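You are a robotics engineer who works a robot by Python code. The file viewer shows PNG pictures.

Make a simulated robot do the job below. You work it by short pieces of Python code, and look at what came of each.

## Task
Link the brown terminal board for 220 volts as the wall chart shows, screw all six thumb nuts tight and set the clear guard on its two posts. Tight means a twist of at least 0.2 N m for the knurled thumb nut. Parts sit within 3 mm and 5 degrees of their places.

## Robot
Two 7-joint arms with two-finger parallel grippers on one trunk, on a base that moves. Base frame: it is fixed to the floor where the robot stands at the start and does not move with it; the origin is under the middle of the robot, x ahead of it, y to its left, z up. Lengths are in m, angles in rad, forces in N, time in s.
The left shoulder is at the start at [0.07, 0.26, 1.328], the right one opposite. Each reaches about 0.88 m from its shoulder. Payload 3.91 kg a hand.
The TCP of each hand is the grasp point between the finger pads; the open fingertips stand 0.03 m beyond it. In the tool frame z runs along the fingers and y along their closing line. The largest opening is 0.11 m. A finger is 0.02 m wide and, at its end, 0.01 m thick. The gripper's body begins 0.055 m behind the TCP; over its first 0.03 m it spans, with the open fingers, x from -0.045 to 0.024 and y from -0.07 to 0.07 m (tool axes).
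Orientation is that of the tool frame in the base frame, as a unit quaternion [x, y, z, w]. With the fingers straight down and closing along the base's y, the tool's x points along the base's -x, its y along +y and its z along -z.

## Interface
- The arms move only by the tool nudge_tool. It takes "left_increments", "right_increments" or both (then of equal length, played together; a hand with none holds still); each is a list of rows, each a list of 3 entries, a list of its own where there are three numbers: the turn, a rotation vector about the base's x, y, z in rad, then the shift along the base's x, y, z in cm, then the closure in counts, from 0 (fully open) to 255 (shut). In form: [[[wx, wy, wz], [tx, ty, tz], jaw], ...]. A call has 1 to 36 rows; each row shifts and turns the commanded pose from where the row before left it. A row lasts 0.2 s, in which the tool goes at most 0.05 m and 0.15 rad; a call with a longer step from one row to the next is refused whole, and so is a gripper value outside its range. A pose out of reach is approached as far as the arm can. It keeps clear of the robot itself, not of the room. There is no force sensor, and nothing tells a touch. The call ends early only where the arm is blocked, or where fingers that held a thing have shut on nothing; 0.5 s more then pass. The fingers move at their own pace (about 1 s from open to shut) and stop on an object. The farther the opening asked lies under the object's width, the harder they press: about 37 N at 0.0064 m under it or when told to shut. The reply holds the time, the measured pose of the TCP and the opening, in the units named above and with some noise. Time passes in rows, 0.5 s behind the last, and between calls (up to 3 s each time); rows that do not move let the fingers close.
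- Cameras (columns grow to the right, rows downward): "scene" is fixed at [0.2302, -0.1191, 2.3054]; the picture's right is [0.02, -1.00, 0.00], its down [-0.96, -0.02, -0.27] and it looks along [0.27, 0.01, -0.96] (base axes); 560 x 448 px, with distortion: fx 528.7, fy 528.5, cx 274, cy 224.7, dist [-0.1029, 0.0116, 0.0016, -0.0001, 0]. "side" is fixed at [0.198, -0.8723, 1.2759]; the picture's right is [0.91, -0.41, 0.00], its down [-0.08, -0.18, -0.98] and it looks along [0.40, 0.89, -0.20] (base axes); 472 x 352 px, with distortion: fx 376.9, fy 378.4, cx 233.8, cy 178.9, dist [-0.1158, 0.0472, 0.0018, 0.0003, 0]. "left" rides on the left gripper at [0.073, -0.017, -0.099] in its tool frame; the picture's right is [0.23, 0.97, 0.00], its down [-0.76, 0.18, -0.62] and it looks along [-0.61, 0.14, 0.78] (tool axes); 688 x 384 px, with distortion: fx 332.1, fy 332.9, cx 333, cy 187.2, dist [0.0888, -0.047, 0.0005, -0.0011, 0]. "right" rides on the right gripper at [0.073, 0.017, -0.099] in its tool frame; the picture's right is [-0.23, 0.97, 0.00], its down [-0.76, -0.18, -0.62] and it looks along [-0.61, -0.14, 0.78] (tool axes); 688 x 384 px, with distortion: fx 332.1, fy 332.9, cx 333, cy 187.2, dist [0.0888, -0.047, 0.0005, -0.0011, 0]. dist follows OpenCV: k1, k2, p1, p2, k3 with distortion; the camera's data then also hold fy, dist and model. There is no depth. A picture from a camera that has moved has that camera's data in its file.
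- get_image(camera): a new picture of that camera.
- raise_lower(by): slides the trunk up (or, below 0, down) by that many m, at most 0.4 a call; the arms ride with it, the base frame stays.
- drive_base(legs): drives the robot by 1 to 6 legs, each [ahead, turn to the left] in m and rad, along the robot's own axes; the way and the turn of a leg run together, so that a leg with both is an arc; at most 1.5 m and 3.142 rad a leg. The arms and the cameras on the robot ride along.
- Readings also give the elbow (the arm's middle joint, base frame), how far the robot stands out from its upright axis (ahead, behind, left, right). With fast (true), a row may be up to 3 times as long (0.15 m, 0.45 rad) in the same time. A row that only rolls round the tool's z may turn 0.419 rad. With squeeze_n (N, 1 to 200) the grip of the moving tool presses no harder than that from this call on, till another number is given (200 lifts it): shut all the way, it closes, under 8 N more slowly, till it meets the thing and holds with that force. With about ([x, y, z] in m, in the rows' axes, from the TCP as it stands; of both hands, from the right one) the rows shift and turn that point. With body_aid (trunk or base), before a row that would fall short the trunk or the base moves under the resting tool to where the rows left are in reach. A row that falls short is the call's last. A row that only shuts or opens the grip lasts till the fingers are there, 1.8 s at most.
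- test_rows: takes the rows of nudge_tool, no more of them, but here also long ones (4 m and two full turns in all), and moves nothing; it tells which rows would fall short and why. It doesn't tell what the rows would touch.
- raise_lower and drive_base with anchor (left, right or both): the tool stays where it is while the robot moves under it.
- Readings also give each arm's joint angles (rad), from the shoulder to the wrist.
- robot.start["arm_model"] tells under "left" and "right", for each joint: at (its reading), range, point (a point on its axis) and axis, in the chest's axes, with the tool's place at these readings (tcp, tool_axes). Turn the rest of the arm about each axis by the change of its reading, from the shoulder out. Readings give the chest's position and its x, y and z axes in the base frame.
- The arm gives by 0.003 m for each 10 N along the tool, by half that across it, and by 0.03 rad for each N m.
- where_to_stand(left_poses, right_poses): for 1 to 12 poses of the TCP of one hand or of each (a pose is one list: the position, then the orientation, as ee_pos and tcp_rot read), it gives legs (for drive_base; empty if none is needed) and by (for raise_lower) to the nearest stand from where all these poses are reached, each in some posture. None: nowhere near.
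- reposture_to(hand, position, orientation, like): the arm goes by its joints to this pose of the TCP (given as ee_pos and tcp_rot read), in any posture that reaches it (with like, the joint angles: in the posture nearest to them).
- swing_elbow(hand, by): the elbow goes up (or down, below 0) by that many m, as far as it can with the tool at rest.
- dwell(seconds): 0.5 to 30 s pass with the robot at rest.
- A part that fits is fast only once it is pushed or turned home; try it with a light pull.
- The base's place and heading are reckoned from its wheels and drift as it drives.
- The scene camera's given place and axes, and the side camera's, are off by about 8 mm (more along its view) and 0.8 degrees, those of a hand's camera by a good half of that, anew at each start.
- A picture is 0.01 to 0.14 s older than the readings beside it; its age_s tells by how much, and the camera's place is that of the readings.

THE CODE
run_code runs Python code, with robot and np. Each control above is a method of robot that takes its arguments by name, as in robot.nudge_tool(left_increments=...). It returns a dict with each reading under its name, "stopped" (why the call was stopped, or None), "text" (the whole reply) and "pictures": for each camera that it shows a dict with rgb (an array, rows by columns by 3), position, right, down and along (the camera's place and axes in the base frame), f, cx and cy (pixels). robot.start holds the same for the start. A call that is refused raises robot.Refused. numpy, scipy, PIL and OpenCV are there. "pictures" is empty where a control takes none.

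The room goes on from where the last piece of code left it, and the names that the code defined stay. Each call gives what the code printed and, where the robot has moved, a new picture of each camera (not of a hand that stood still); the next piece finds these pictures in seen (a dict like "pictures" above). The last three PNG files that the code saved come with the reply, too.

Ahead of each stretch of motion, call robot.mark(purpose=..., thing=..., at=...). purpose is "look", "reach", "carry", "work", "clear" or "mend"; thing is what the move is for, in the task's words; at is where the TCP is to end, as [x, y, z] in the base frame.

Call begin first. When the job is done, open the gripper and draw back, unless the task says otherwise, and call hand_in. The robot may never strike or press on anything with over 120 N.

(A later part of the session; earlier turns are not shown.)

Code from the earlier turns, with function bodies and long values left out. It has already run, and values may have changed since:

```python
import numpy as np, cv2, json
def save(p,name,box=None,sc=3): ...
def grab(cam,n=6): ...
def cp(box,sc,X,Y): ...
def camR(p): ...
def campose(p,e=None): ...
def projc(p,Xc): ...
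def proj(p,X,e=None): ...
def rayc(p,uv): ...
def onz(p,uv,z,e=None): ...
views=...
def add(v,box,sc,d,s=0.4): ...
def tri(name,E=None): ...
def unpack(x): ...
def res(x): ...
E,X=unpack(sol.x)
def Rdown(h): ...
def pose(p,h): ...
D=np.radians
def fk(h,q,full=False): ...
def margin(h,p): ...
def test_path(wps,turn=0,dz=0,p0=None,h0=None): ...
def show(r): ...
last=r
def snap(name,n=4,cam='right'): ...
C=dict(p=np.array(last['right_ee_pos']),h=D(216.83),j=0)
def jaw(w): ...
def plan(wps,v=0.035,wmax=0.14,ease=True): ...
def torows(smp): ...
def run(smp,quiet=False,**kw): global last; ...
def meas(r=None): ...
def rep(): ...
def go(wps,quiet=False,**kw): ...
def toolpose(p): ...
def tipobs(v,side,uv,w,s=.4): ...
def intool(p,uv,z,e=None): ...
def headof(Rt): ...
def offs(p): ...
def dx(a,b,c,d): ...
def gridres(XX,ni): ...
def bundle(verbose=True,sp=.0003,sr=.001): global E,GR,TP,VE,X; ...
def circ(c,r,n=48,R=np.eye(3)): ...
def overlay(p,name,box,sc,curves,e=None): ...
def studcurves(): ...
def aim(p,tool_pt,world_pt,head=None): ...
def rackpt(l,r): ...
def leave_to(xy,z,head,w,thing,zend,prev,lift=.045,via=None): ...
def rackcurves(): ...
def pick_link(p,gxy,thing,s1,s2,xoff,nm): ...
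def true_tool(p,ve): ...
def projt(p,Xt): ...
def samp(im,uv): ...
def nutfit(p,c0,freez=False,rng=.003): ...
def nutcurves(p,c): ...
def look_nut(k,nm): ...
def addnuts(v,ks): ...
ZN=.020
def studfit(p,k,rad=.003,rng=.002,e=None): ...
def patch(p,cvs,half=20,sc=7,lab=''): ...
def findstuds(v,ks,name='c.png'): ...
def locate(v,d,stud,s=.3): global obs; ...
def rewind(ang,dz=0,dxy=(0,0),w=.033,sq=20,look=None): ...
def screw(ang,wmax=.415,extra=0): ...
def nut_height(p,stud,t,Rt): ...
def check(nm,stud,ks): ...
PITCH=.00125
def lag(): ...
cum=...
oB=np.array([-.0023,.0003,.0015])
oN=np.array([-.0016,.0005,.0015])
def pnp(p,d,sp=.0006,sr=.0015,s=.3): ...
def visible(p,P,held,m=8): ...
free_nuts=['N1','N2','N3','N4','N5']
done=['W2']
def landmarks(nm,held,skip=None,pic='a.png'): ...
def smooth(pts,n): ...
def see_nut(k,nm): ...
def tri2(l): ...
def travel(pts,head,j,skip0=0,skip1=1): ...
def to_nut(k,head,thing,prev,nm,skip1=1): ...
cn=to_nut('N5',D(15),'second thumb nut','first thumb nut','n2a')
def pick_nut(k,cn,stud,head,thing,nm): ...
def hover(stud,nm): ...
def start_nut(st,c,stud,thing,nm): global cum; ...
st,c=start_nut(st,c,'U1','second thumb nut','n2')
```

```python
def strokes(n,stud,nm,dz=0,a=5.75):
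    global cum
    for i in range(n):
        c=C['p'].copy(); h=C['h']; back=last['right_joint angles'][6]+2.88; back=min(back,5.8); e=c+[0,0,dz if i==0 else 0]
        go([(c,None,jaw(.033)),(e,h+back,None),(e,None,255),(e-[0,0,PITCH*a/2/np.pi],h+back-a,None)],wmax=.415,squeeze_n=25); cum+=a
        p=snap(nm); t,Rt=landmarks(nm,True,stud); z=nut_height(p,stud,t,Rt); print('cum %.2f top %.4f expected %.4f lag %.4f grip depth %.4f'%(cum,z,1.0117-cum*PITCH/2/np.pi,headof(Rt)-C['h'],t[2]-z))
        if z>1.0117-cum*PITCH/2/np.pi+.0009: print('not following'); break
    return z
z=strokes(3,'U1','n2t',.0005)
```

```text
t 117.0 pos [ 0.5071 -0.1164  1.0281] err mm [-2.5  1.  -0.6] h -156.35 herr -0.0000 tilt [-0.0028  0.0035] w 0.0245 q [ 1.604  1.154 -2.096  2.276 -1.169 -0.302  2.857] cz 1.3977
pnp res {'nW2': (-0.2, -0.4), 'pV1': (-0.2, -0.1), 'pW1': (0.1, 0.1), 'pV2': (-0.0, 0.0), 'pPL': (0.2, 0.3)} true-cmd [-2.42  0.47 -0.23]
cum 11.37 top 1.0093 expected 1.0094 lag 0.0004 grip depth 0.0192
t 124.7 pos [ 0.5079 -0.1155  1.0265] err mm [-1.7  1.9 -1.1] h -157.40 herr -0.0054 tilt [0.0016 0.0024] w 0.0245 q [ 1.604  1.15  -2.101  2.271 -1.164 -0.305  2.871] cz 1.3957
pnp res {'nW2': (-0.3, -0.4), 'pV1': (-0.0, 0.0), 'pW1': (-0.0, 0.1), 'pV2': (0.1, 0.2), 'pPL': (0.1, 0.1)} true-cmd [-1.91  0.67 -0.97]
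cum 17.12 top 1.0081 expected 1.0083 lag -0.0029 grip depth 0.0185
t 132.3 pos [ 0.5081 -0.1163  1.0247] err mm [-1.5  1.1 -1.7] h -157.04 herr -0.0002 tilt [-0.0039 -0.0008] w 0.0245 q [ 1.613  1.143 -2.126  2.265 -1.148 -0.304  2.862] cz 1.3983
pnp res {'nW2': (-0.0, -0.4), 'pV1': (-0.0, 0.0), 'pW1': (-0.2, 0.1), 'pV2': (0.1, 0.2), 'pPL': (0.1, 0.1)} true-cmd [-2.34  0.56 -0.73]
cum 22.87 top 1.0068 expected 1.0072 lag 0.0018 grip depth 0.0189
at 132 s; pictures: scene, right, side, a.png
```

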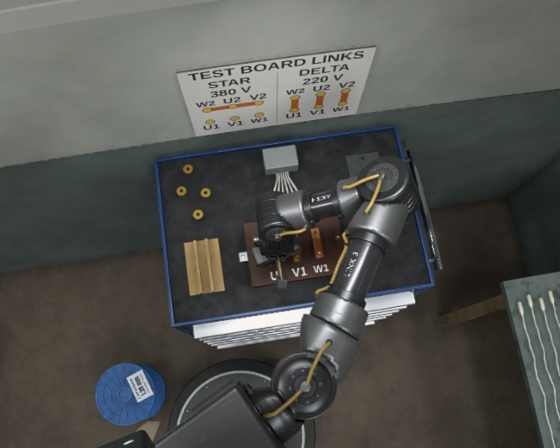

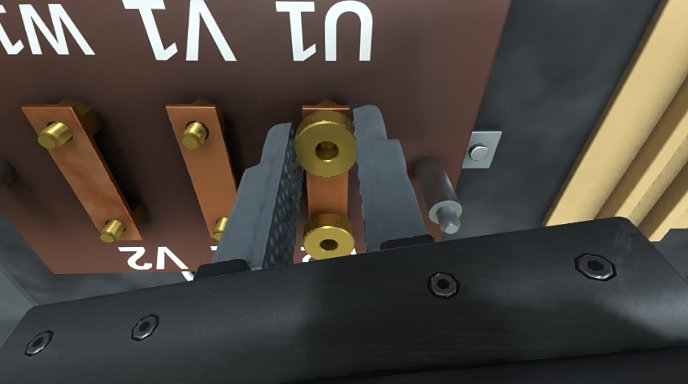

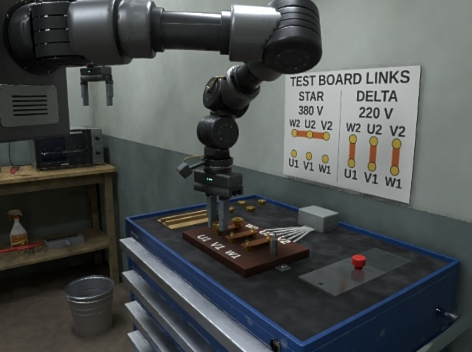

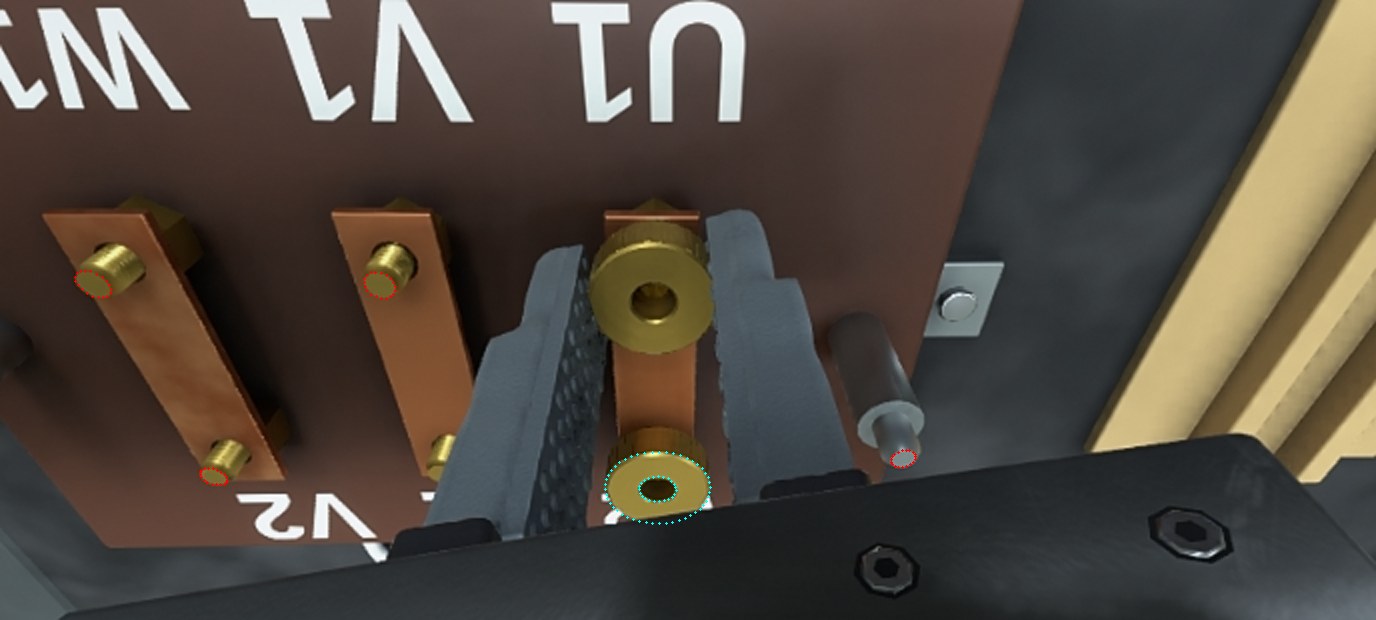

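```python
def tighten(stud,nm,upto=24.9,step=.3,nmax=8,dz=.0008,regrip=True):
    global cum
    if regrip:
        c=C['p'].copy(); h=C['h']; back=min(last['right_joint angles'][6]+2.88,5.8); e=c+[0,0,dz]; a=upto-cum
        go([(c,None,jaw(.033)),(e,h+back,None),(e,None,255),(e-[0,0,PITCH*a/2/np.pi],h+back-a+.3,None),(e-[0,0,PITCH*a/2/np.pi],h+back-a+.1,None),(e-[0,0,PITCH*a/2/np.pi],h+back-a,None)],wmax=.415,squeeze_n=200); cum+=a
    ims=[]
    for i in range(nmax+1):
        p=snap(nm+'f%d'%i); lg=(lag()+2*offs(p)[1])/3; print('   cum %.2f lag %.4f'%(cum,lg),nutfit(p,[0,0,.0195],rng=.002)[0]); ims.append(p['rgb'][100:185,285:370])
        if lg>.009 or i==nmax: break
        go([(C['p'],C['h']-step,None)],wmax=.151); cum+=step
    t,Rt=landmarks(nm+'f%d'%i,True,stud); print('top %.4f visual lag %.4f'%(nut_height(p,stud,t,Rt),headof(Rt)-C['h']))
    save(np.hstack(ims[-4:]),'b.png',None,4.5)
tighten('U1','n2')
```

```text
t 138.2 pos [ 0.5075 -0.1174  1.0267] err mm [-2.1 -0.  -0.1] h 55.28 herr -0.0014 tilt [-0.0026 -0.0036] w 0.0244 q [ 1.614  1.143 -2.126  2.269 -1.152 -0.305 -0.838] cz 1.398
   cum 24.90 lag -0.0018 [ 0.0004 -0.      0.0195]
t 139.0 pos [ 0.5073 -0.1172  1.0267] err mm [-2.3  0.2 -0.1] h 38.07 herr -0.0019 tilt [-0.0012 -0.0025] w 0.0242 q [ 1.635  1.136 -2.155  2.271 -1.14  -0.305 -0.532] cz 1.3978
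   cum 25.20 lag -0.0023 [0.0003 0.     0.0195]
t 139.8 pos [ 0.5081 -0.1183  1.0253] err mm [-1.5 -0.9 -1.5] h 21.56 herr 0.0101 tilt [ 0.0031 -0.0055] w 0.0246 q [ 1.621  1.138 -2.136  2.272 -1.15  -0.311 -0.239] cz 1.3978
   cum 25.50 lag 0.0091 [-0.0003  0.      0.0195]
pnp res {'pV1': (0.2, -0.0), 'pW1': (-0.1, 0.0), 'pPL': (-0.1, -0.0)} true-cmd [-2.35  0.65 -0.72]
top 1.0069 visual lag 0.0083
at 140 s; pictures: scene, right, side, a.png, b.png
```

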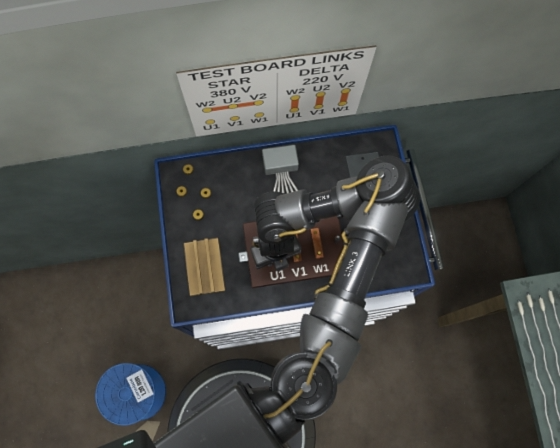

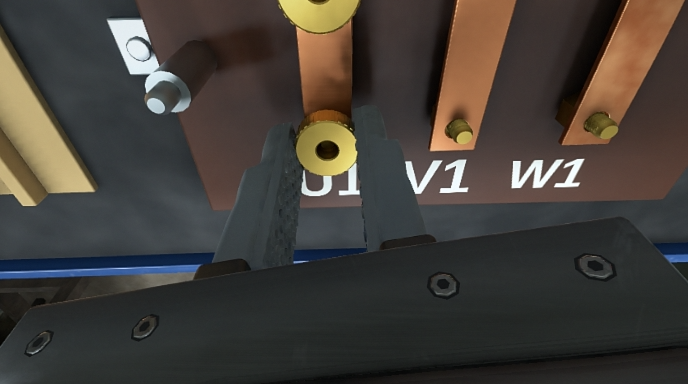

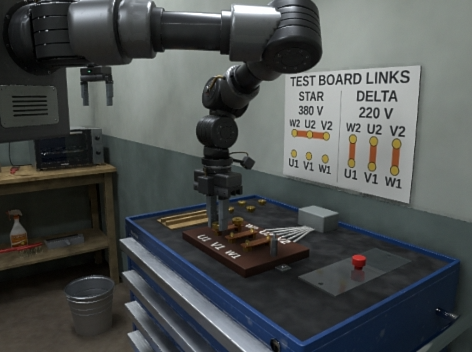

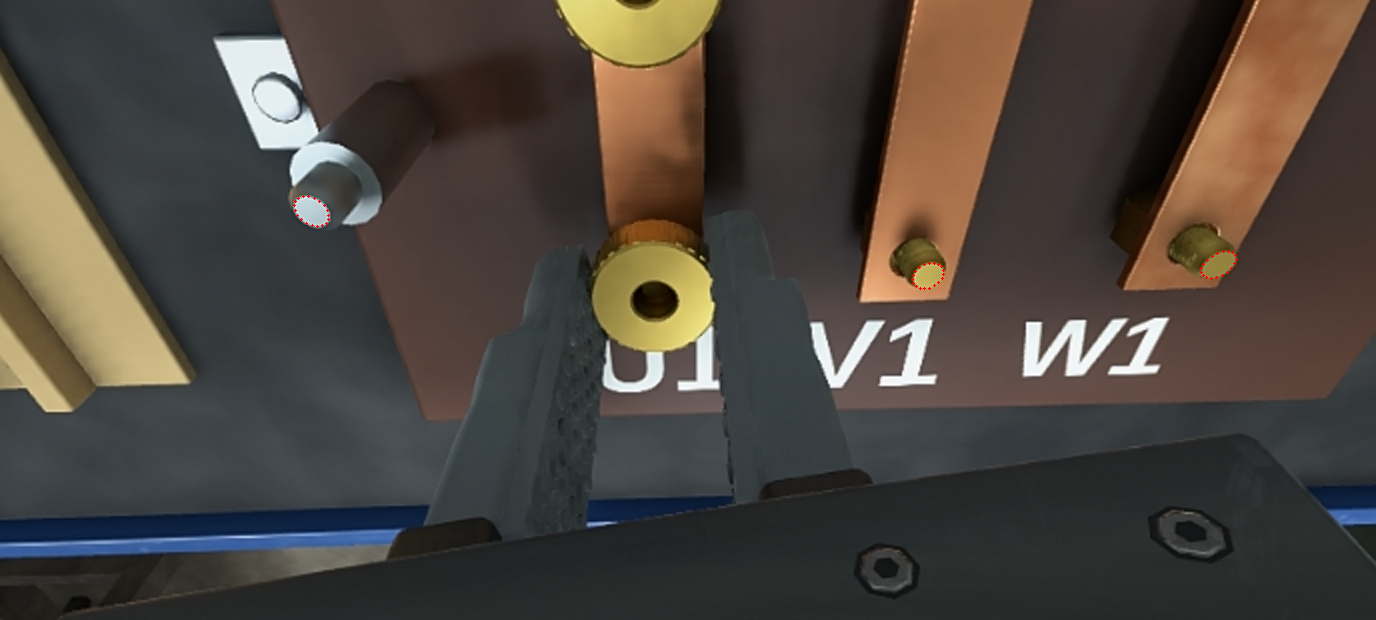

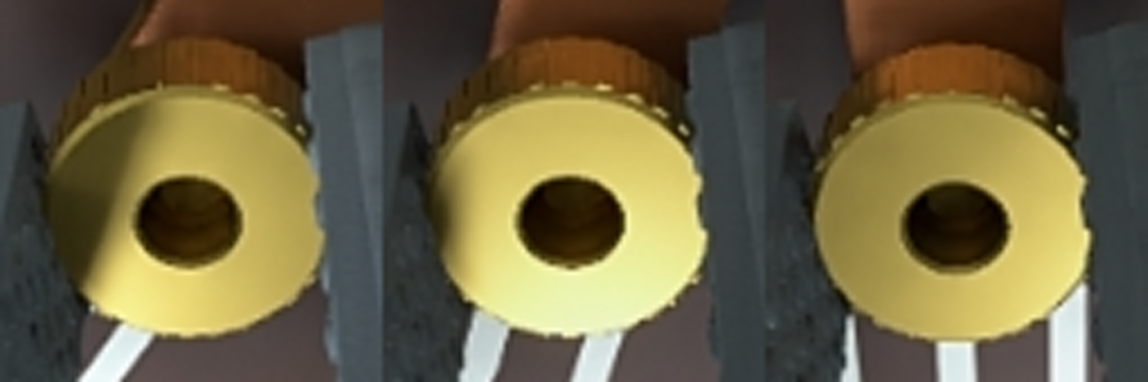

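```python
def firm(nm,a=.2):
    global cum
    go([(C['p'],C['h']-a,None)],wmax=.101); cum+=a; p=snap(nm); print('   cum %.2f lag %.4f'%(cum,(lag()+2*offs(p)[1])/3),nutfit(p,[0,0,.0195],rng=.002)[0]); return p
p=firm('n2x'); save(np.hstack([views['n2f2'][1]['rgb'][100:185,285:370],p['rgb'][100:185,285:370]]),'b.png',None,6)
```

```text
t 140.5 pos [ 0.509  -0.1177  1.0258] err mm [-0.6 -0.3 -1. ] h 9.87 herr 0.0060 tilt [0.006  0.0005] w 0.0251 q [ 1.614  1.145 -2.124  2.272 -1.152 -0.314 -0.044] cz 1.399
   cum 25.70 lag 0.0060 [-0.0013  0.      0.0195]
at 140 s; pictures: scene, right, side, b.png
```

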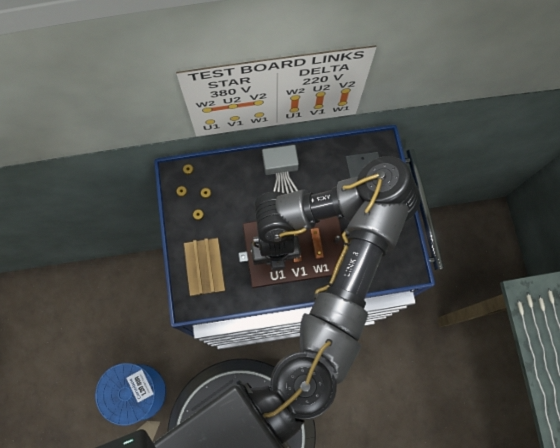

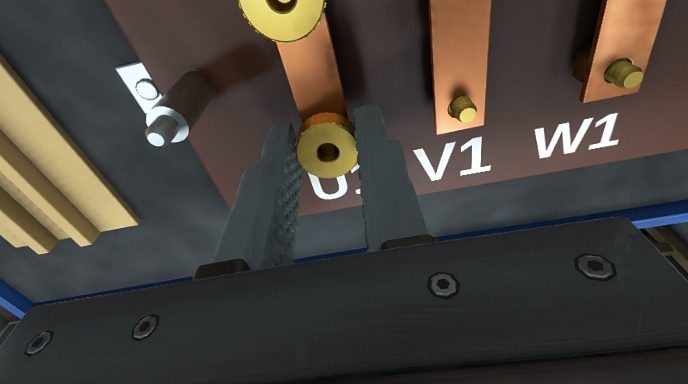

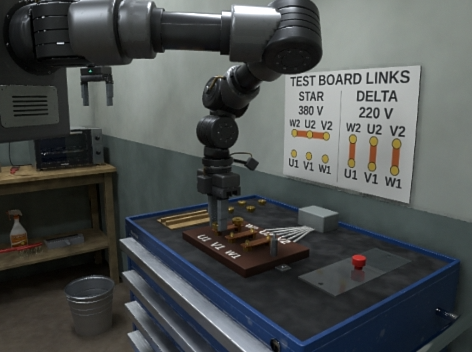

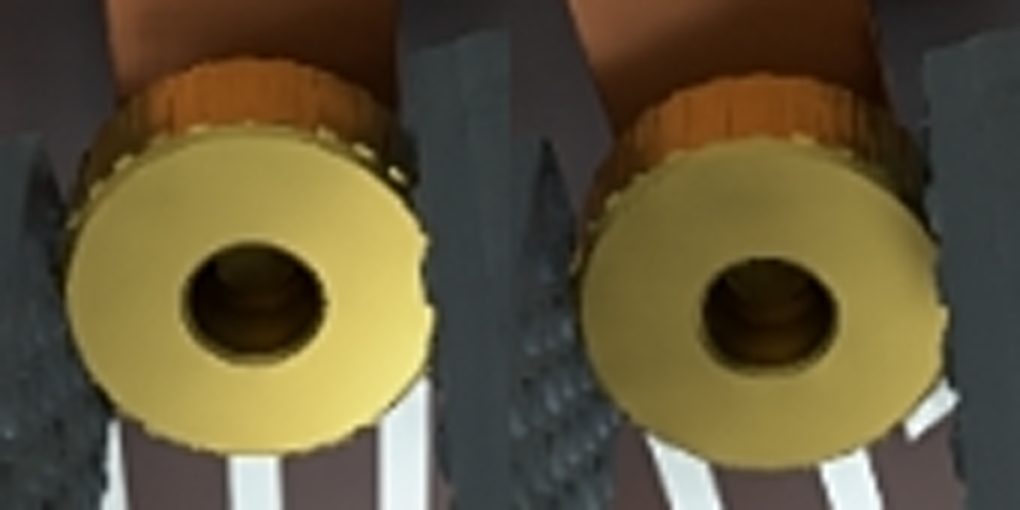

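```python
done.append('U1'); oN=np.array([-.0018,.0008,.0005]); oB=np.array([-.0023,.0004,.0003])
cn=to_nut('N4',D(85),'third thumb nut','second thumb nut','n3a')
```

```text
t 141.3 pos [ 0.507  -0.1176  1.0252] err mm [-2.6 -0.2 -1.6] h 9.87 herr 0.0060 tilt [0. 0.] w 0.0337 q [ 1.613  1.143 -2.124  2.271 -1.152 -0.309 -0.042] cz 1.3991
t 143.8 pos [0.6292 0.0894 1.0067] err mm [-1.6  0.5 -1.8] h 84.89 herr -0.0018 tilt [-0.003  -0.0027] w 0.0337 q [ 1.604  0.567 -2.126  1.494 -1.04   0.07  -1.475] cz 1.3949
pnp res {'N3': (-0.0, 0.1), 'N4': (-0.1, -0.0)} true-cmd [-2.47  0.01 -1.91]
nut in tool [0.001  0.0007 0.0326] [0.0009 0.0007 0.0326]
at 144 s; pictures: scene, right, side, a.png
```

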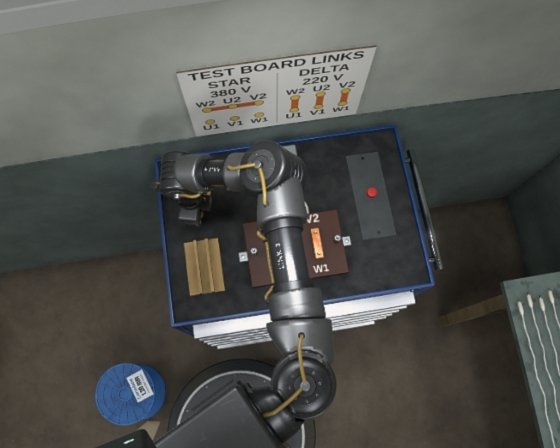

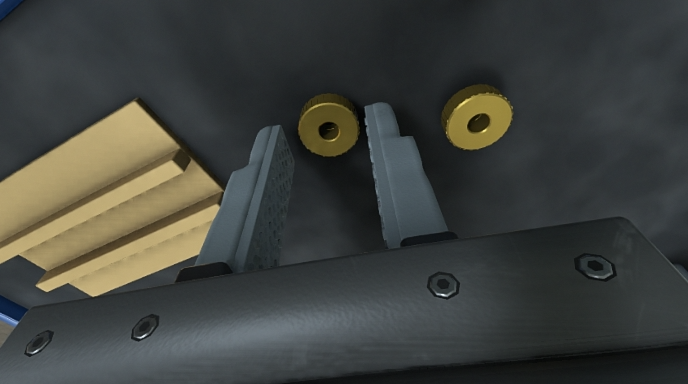

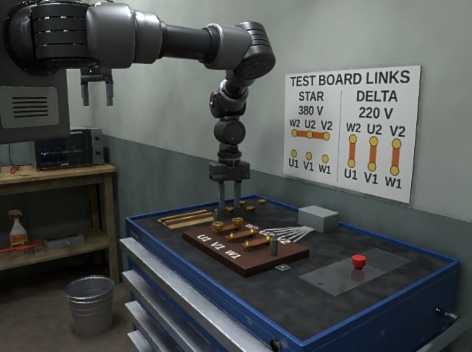

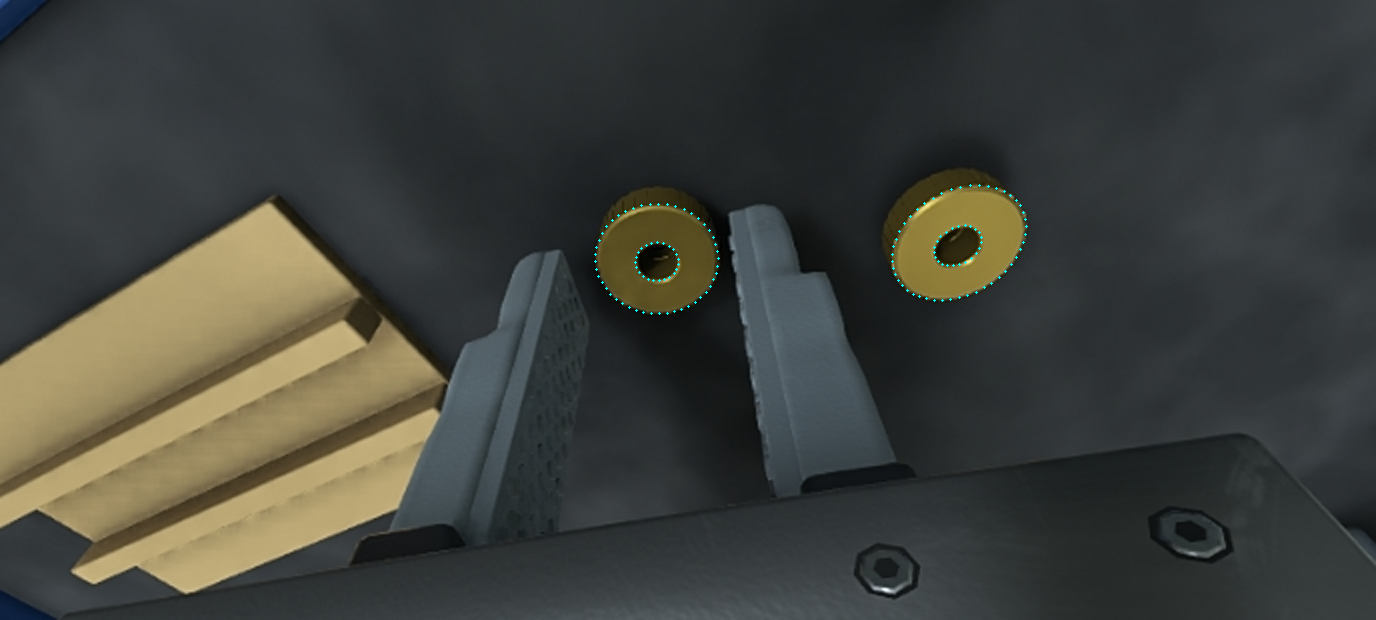

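```python
oB=np.array([-.0023,.0004,-.0012])
st,c=pick_nut('N4',cn,'V1',D(160),'third thumb nut','n3')
```

```text
t 145.5 pos [0.631  0.0903 0.993 ] err mm [-0.6  0.5 -2.9] h 84.89 herr -0.0018 tilt [-0.0043 -0.0012] w 0.0247 q [ 1.576  0.555 -2.129  1.461 -1.021  0.066 -1.487] cz 1.3949
in hand (array([-0.0008,  0.0001,  0.02  ]), np.float64(6.189492446208867))
t 148.5 pos [ 0.5184 -0.1721  1.0392] err mm [-0.9  0.1 -1. ] h 160.19 herr 0.0033 tilt [ 0.0052 -0.005 ] w 0.0247 q [ 1.703  1.33  -2.182  2.272 -1.173 -0.283 -2.847] cz 1.4011
pnp res {'nW2': (-0.1, -0.3), 'nU1': (0.3, 0.1), 'pV2': (-0.1, 0.1)} true-cmd [-2.35  0.83 -0.91]
stud in tool [-0.     -0.0003  0.0383] nut [-0.0008  0.0001  0.02  ] NUT TOP if on stud 1.0202 cam lag 0.0038
at 148 s; pictures: scene, right, side, a.png
```

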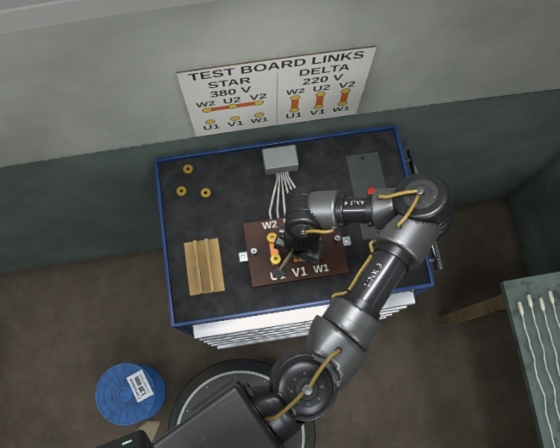

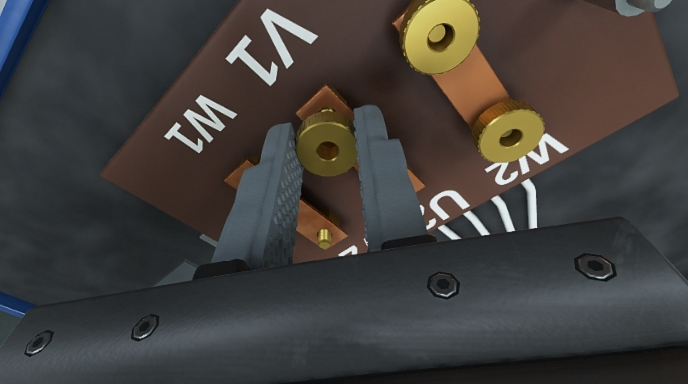

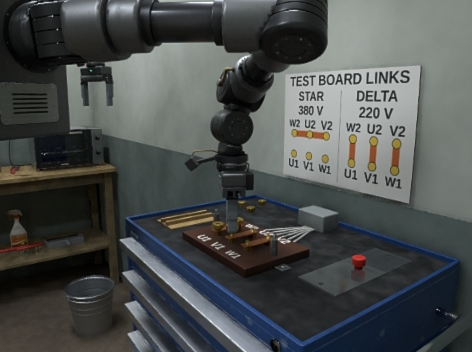

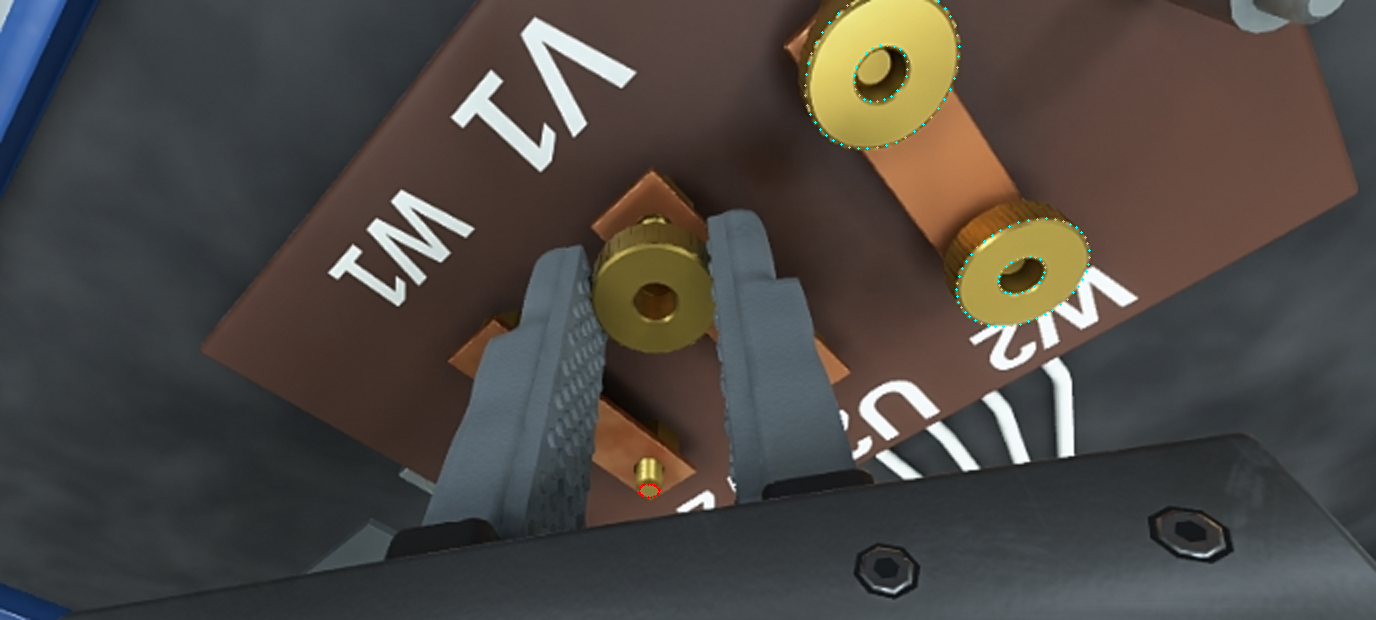

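```python
st,c=start_nut(st,c*[.5,1,1],'V1','third thumb nut','n3')
p=views['n3t1'][1]; z=nut_height(p,'V1',*landmarks('n3t1',True,'V1',None))
if z<1.0111: z=strokes(3,'V1','n3t',.001)
```

```text
t 149.6 pos [ 0.5161 -0.171   1.033 ] err mm [-2.7  1.4  1.8] h 160.19 herr 0.0033 tilt [ 0.0036 -0.0027] w 0.0251 q [ 1.649  1.333 -2.135  2.264 -1.173 -0.291 -2.857] cz 1.3989
pnp res {'nW2': (-0.2, -0.3), 'nU1': (0.2, 0.3)} true-cmd [-2.76  0.91  0.78]
set on: top 1.0115 [-0.0008  0.      0.031 ]
t 152.9 pos [ 0.5178 -0.1725  1.0297] err mm [-1.  -0.1 -0.4] h -167.83 herr 0.0054 tilt [ 0.0024 -0.0038] w 0.0248 q [ 1.606  1.339 -2.079  2.262 -1.192 -0.291  2.869] cz 1.3971
cum 5.727
pnp res {'nW2': (-0.0, -0.4), 'nU1': (-0.4, -0.1), 'pW1': (-0.1, 0.1), 'pU2': (0.2, 0.2), 'pPL': (0.3, 0.2)} true-cmd [-2.67  0.49  0.74]
stud in tool [-0.0008  0.      0.0298] nut [-0.0006 -0.0001  0.02  ] NUT TOP if on stud 1.0106 cam lag 0.0023
pnp res {'nW2': (-0.0, -0.4), 'nU1': (-0.4, -0.1), 'pW1': (-0.1, 0.1), 'pU2': (0.2, 0.2), 'pPL': (0.3, 0.2)} true-cmd [-2.67  0.49  0.74]
t 160.6 pos [ 0.5173 -0.1719  1.0282] err mm [-1.5  0.5 -1.7] h -168.07 herr 0.0022 tilt [-0.0002  0.002 ] w 0.0246 q [ 1.566  1.344 -2.039  2.255 -1.192 -0.293  2.861] cz 1.3994
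pnp res {'nW2': (-0.4, -0.2), 'nU1': (-0.1, -0.0), 'pW1': (0.1, -0.0), 'pU2': (0.2, 0.2), 'pPL': (0.2, 0.0)} true-cmd [-2.02  0.38 -0.86]
cum 11.48 top 1.0094 expected 1.0094 lag 0.0025 grip depth 0.0196
t 168.3 pos [ 0.5179 -0.1723  1.0277] err mm [-0.9  0.1 -1.1] h -168.75 herr -0.0008 tilt [0. 0.] w 0.0246 q [ 1.616  1.337 -2.103  2.255 -1.173 -0.293  2.875] cz 1.398
pnp res {'nW2': (-0.1, -0.4), 'nU1': (-0.4, -0.0), 'pW1': (0.0, 0.0), 'pU2': (0.4, 0.2), 'pPL': (0.2, 0.1)} true-cmd [-2.02  0.46 -1.06]
cum 17.23 top 1.0082 expected 1.0083 lag -0.0004 grip depth 0.0195
t 175.8 pos [ 0.5164 -0.1712  1.0256] err mm [-2.4  1.2 -2. ] h -168.29 herr 0.0022 tilt [-0.002  -0.0002] w 0.0246 q [ 1.581  1.337 -2.066  2.253 -1.182 -0.295  2.868] cz 1.397
pnp res {'nW2': (-0.2, -0.5), 'nU1': (-0.3, -0.0), 'pW1': (0.0, 0.1), 'pU2': (0.3, 0.3), 'pPL': (0.2, 0.0)} true-cmd [-2.61  0.33 -1.26]
cum 22.98 top 1.0070 expected 1.0071 lag 0.0012 grip depth 0.0194
at 176 s; pictures: scene, right, side, a.png
```

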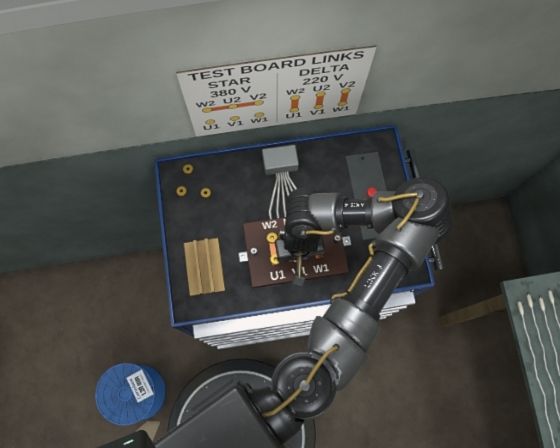

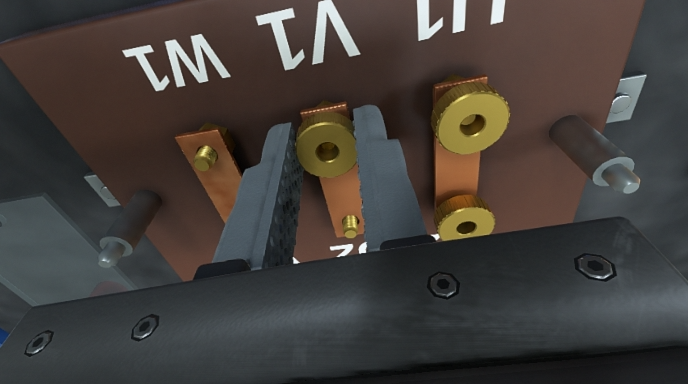

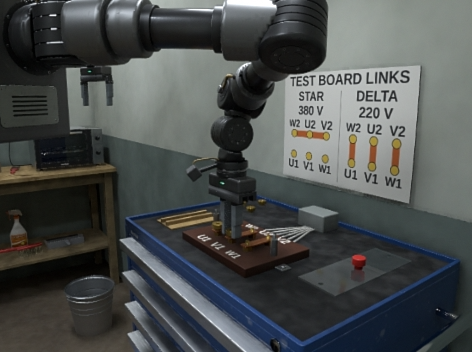

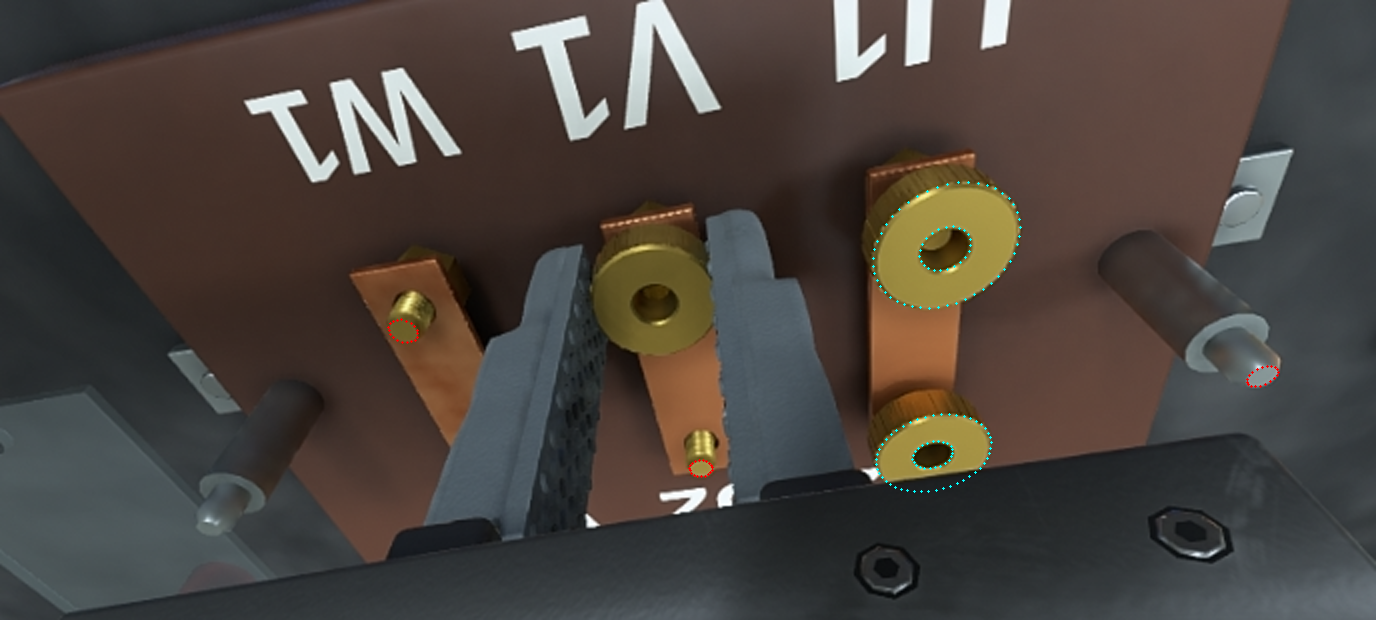

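```python
def tighten(stud,nm,upto=25.0,step=.12,nmax=8,dz=.0005,regrip=True,thr=.014):
    global cum
    if regrip:
        c=C['p'].copy(); h=C['h']; back=min(last['right_joint angles'][6]+2.88,5.8); e=c+[0,0,dz]; a=upto-cum; f=e-[0,0,PITCH*a/2/np.pi]
        go([(c,None,jaw(.033)),(e,h+back,None),(e,None,255),(f,h+back-a+.3,None),(f,h+back-a+.1,None),(f,h+back-a,None)],wmax=.415,squeeze_n=200); cum+=a
    ims=[];L=[];w0=last['right_width']
    for i in range(nmax+1):
        p=snap(nm+'f%d'%i); lg=(lag()+2*offs(p)[1])/3; L.append(lg); print('   cum %.2f lag %.4f'%(cum,lg),nutfit(p,[0,0,.0195],rng=.002)[0]); ims.append(p['rgb'][100:185,285:370])
        if lg-min(L)>thr or last['right_width']>w0+.00065 or i==nmax: break
        go([(C['p'],C['h']-step,None)],wmax=.151); cum+=step
    t,Rt=landmarks(nm+'f%d'%i,True,stud); print('top %.4f visual lag %.4f'%(nut_height(p,stud,t,Rt),headof(Rt)-C['h']))
    save(np.hstack(ims[-4:]),'b.png',None,4.5)
tighten('V1','n3')
```

```text
t 181.6 pos [ 0.5181 -0.1723  1.0255] err mm [-0.7  0.1 -2.2] h 45.03 herr 0.0004 tilt [0. 0.] w 0.0243 q [ 1.613  1.333 -2.11   2.251 -1.164 -0.298 -0.859] cz 1.3984
   cum 25.00 lag 0.0001 [-0.0011 -0.0002  0.0195]
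t 182.1 pos [ 0.5181 -0.1723  1.0255] err mm [-0.7  0.1 -2.2] h 38.54 herr 0.0071 tilt [0. 0.] w 0.0243 q [ 1.606  1.333 -2.103  2.251 -1.166 -0.298 -0.745] cz 1.3985
   cum 25.12 lag 0.0071 [-0.0011 -0.0002  0.0195]
t 182.7 pos [ 0.5181 -0.1723  1.0254] err mm [-0.7  0.1 -2.3] h 31.80 herr 0.0094 tilt [-0.0005  0.0019] w 0.0243 q [ 1.6    1.335 -2.094  2.251 -1.168 -0.298 -0.627] cz 1.3985
   cum 25.24 lag 0.0081 [-0.0012 -0.0002  0.0195]
t 183.3 pos [ 0.5181 -0.1723  1.0254] err mm [-0.7  0.1 -2.3] h 24.96 herr 0.0101 tilt [0. 0.] w 0.0243 q [ 1.593  1.335 -2.087  2.251 -1.171 -0.298 -0.508] cz 1.3985
   cum 25.36 lag 0.0087 [-0.0011 -0.0002  0.0195]
t 183.8 pos [ 0.5178 -0.1724  1.0254] err mm [-1.   0.  -2.3] h 18.06 herr 0.0097 tilt [ 0.0003 -0.002 ] w 0.0243 q [ 1.587  1.337 -2.079  2.251 -1.173 -0.3   -0.389] cz 1.3985
   cum 25.48 lag 0.0089 [-0.0007 -0.0001  0.0195]
t 184.7 pos [ 0.5179 -0.1724  1.0255] err mm [-0.9  0.  -2.2] h 11.36 herr 0.0128 tilt [-0.0022  0.0018] w 0.0243 q [ 1.581  1.339 -2.072  2.25  -1.175 -0.297 -0.276] cz 1.3983
   cum 25.60 lag 0.0126 [-0.0007 -0.0001  0.0195]
t 185.7 pos [ 0.5183 -0.1724  1.0256] err mm [-0.5  0.  -2.1] h 4.59 herr 0.0145 tilt [-0.0021  0.0019] w 0.0245 q [ 1.614  1.333 -2.115  2.248 -1.157 -0.297 -0.157] cz 1.3986
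   cum 25.72 lag 0.0133 [-0.001  -0.0001  0.0195]
t 186.3 pos [ 0.5178 -0.1725  1.026 ] err mm [-1.  -0.1 -1.7] h -2.41 herr 0.0125 tilt [-0.002  0.   ] w 0.0248 q [ 1.607  1.335 -2.108  2.25  -1.161 -0.297 -0.035] cz 1.3986
   cum 25.84 lag 0.0128 [-0.0002  0.0001  0.0195]
t 186.8 pos [ 0.5187 -0.1722  1.0262] err mm [-0.1  0.2 -1.5] h -9.64 herr 0.0062 tilt [-0.002   0.0002] w 0.0247 q [ 1.602  1.337 -2.1    2.25  -1.166 -0.297  0.093] cz 1.3986
   cum 25.96 lag 0.0050 [-0.0001  0.0001  0.0195]
pnp res {'nW2': (0.5, -0.4), 'pW1': (0.2, 0.0), 'pU2': (-0.5, 0.2), 'pPL': (-0.1, 0.2)} true-cmd [-1.57  0.48 -1.43]
top 1.0065 visual lag 0.0049
at 187 s; pictures: scene, right, side, a.png, b.png
```

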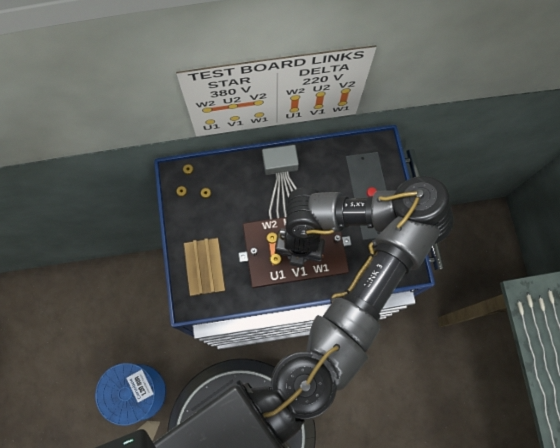

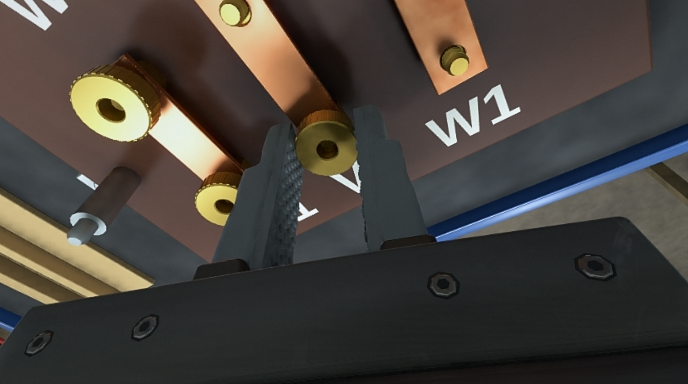

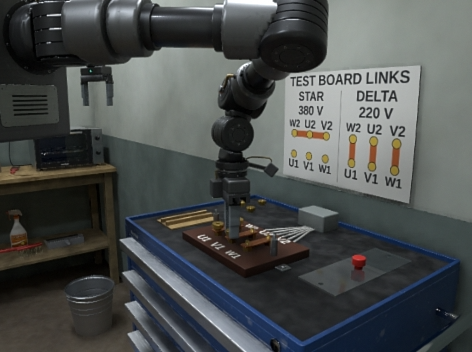

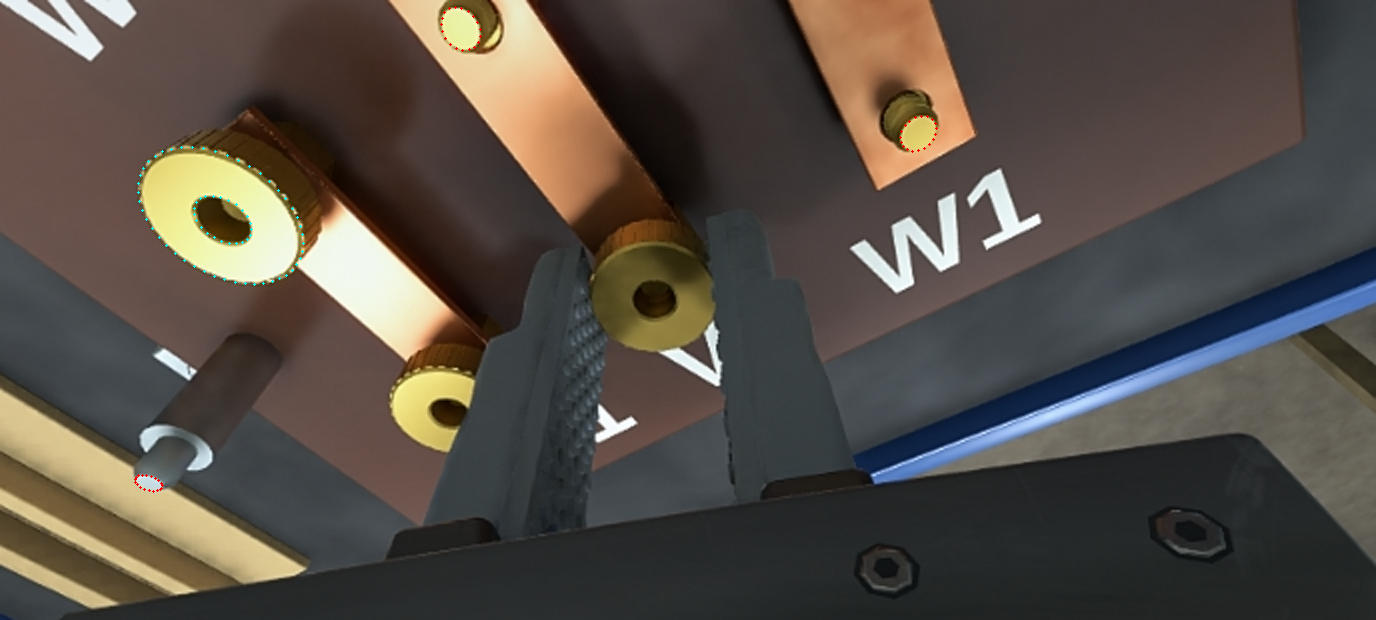

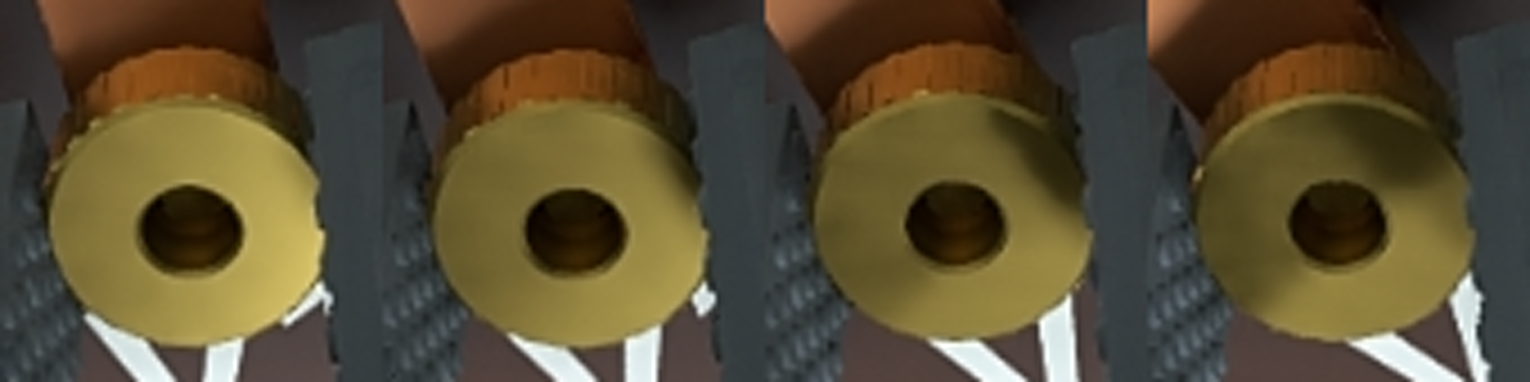

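```python
done.append('V1'); oN=np.array([-.002,.0004,-.002]); ZSEAT=1.0065
cn=to_nut('N3',D(78),'fourth thumb nut','third thumb nut','n4a',skip1=2)
```

```text
t 188.1 pos [ 0.5185 -0.1722  1.026 ] err mm [-0.3  0.2 -1.7] h -9.64 herr 0.0062 tilt [-0.0018  0.0022] w 0.0339 q [ 1.6    1.337 -2.098  2.248 -1.164 -0.295  0.089] cz 1.3983
t 191.2 pos [0.6897 0.0737 1.0089] err mm [-1.9  0.9 -2.1] h 78.23 herr 0.0041 tilt [ 0.0056 -0.0006] w 0.0339 q [ 1.567  0.571 -2.096  1.248 -1.065  0.152 -1.578] cz 1.3984
pnp res {'N3': (-0.0, 0.0)} true-cmd [-2.75  1.23 -1.8 ]
nut in tool [-0.0006  0.0008  0.0352] [-0.0006  0.0008  0.0352]
at 191 s; pictures: scene, right, side, a.png
```

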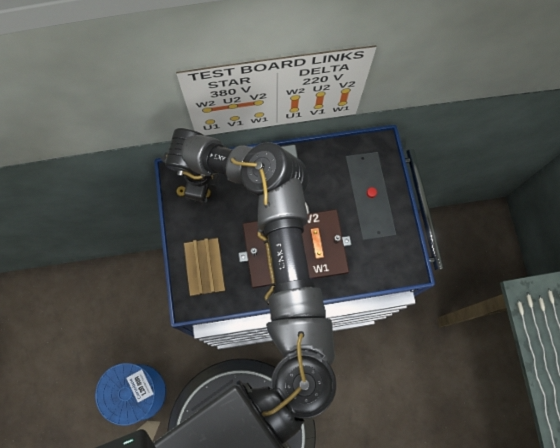

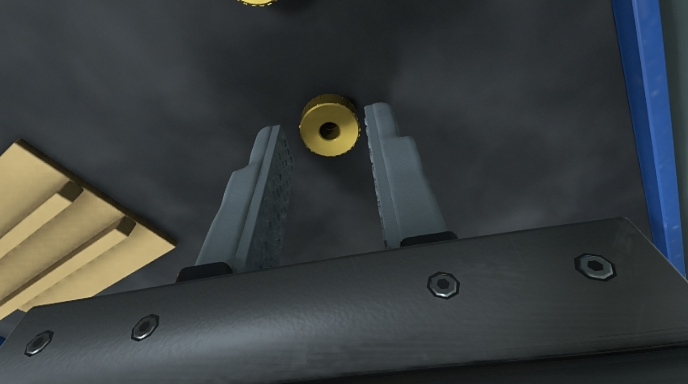

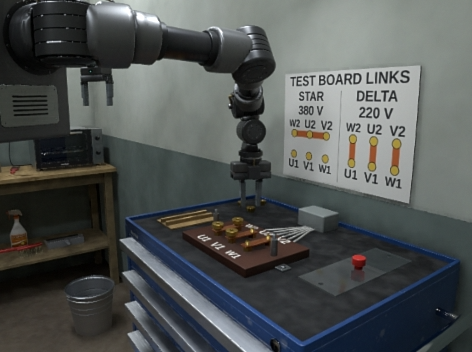

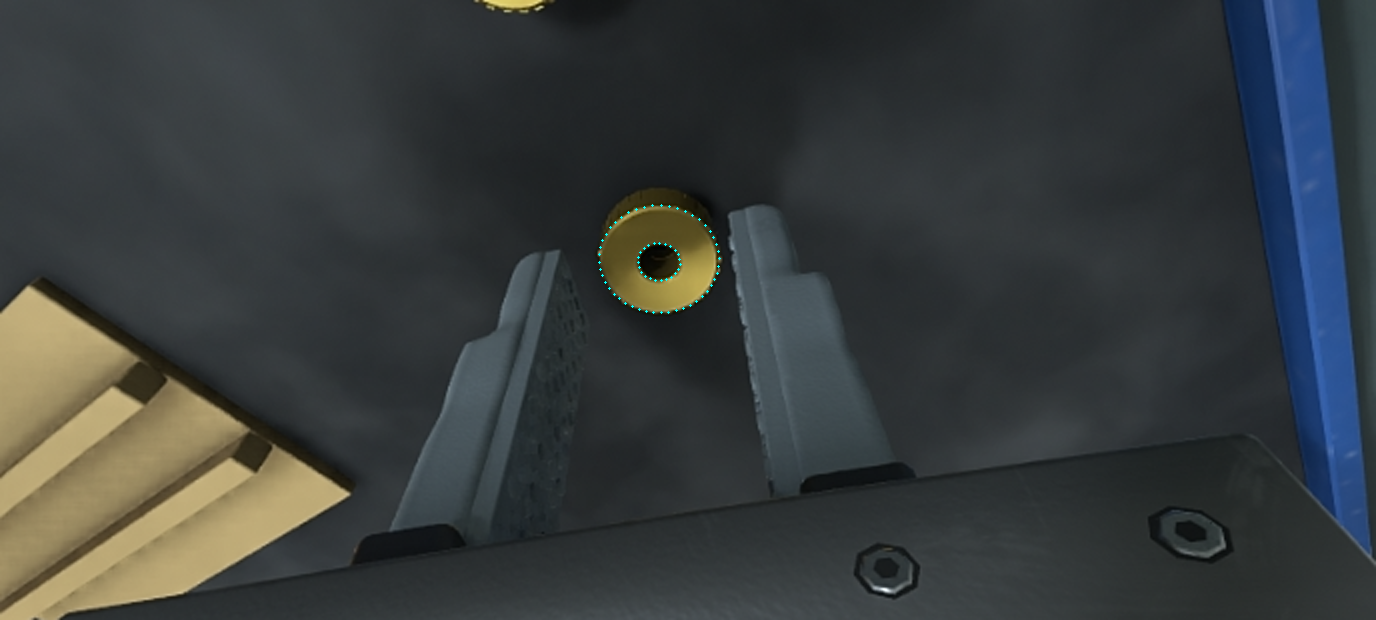

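```python
oB=np.array([-.0022,.0007,-.0012])
st,c=pick_nut('N3',cn,'W1',D(148),'fourth thumb nut','n4')
```

```text
t 192.7 pos [0.6913 0.0722 0.9927] err mm [-0.9  0.2 -3.1] h 78.23 herr 0.0041 tilt [ 0.0041 -0.0018] w 0.0249 q [ 1.538  0.562 -2.101  1.215 -1.042  0.152 -1.59 ] cz 1.3984
in hand (array([0.0006, 0.0001, 0.02  ]), np.float64(6.514682518220274))
t 196.0 pos [ 0.5274 -0.2275  1.0396] err mm [-1.7 -0.1 -0.6] h 148.09 herr 0.0016 tilt [-0.0014  0.0025] w 0.0249 q [ 1.806  1.525 -2.227  2.222 -1.22  -0.241 -2.862] cz 1.3965
pnp res {'nV1': (0.1, 0.2), 'pU2': (-0.1, -0.4), 'pPR': (0.0, 0.1)} true-cmd [-2.16  0.13 -1.5 ]
stud in tool [0.0003 0.0004 0.0377] nut [0.0006 0.0001 0.02  ] NUT TOP if on stud 1.0184 cam lag 0.0032
at 196 s; pictures: scene, right, side, a.png
```

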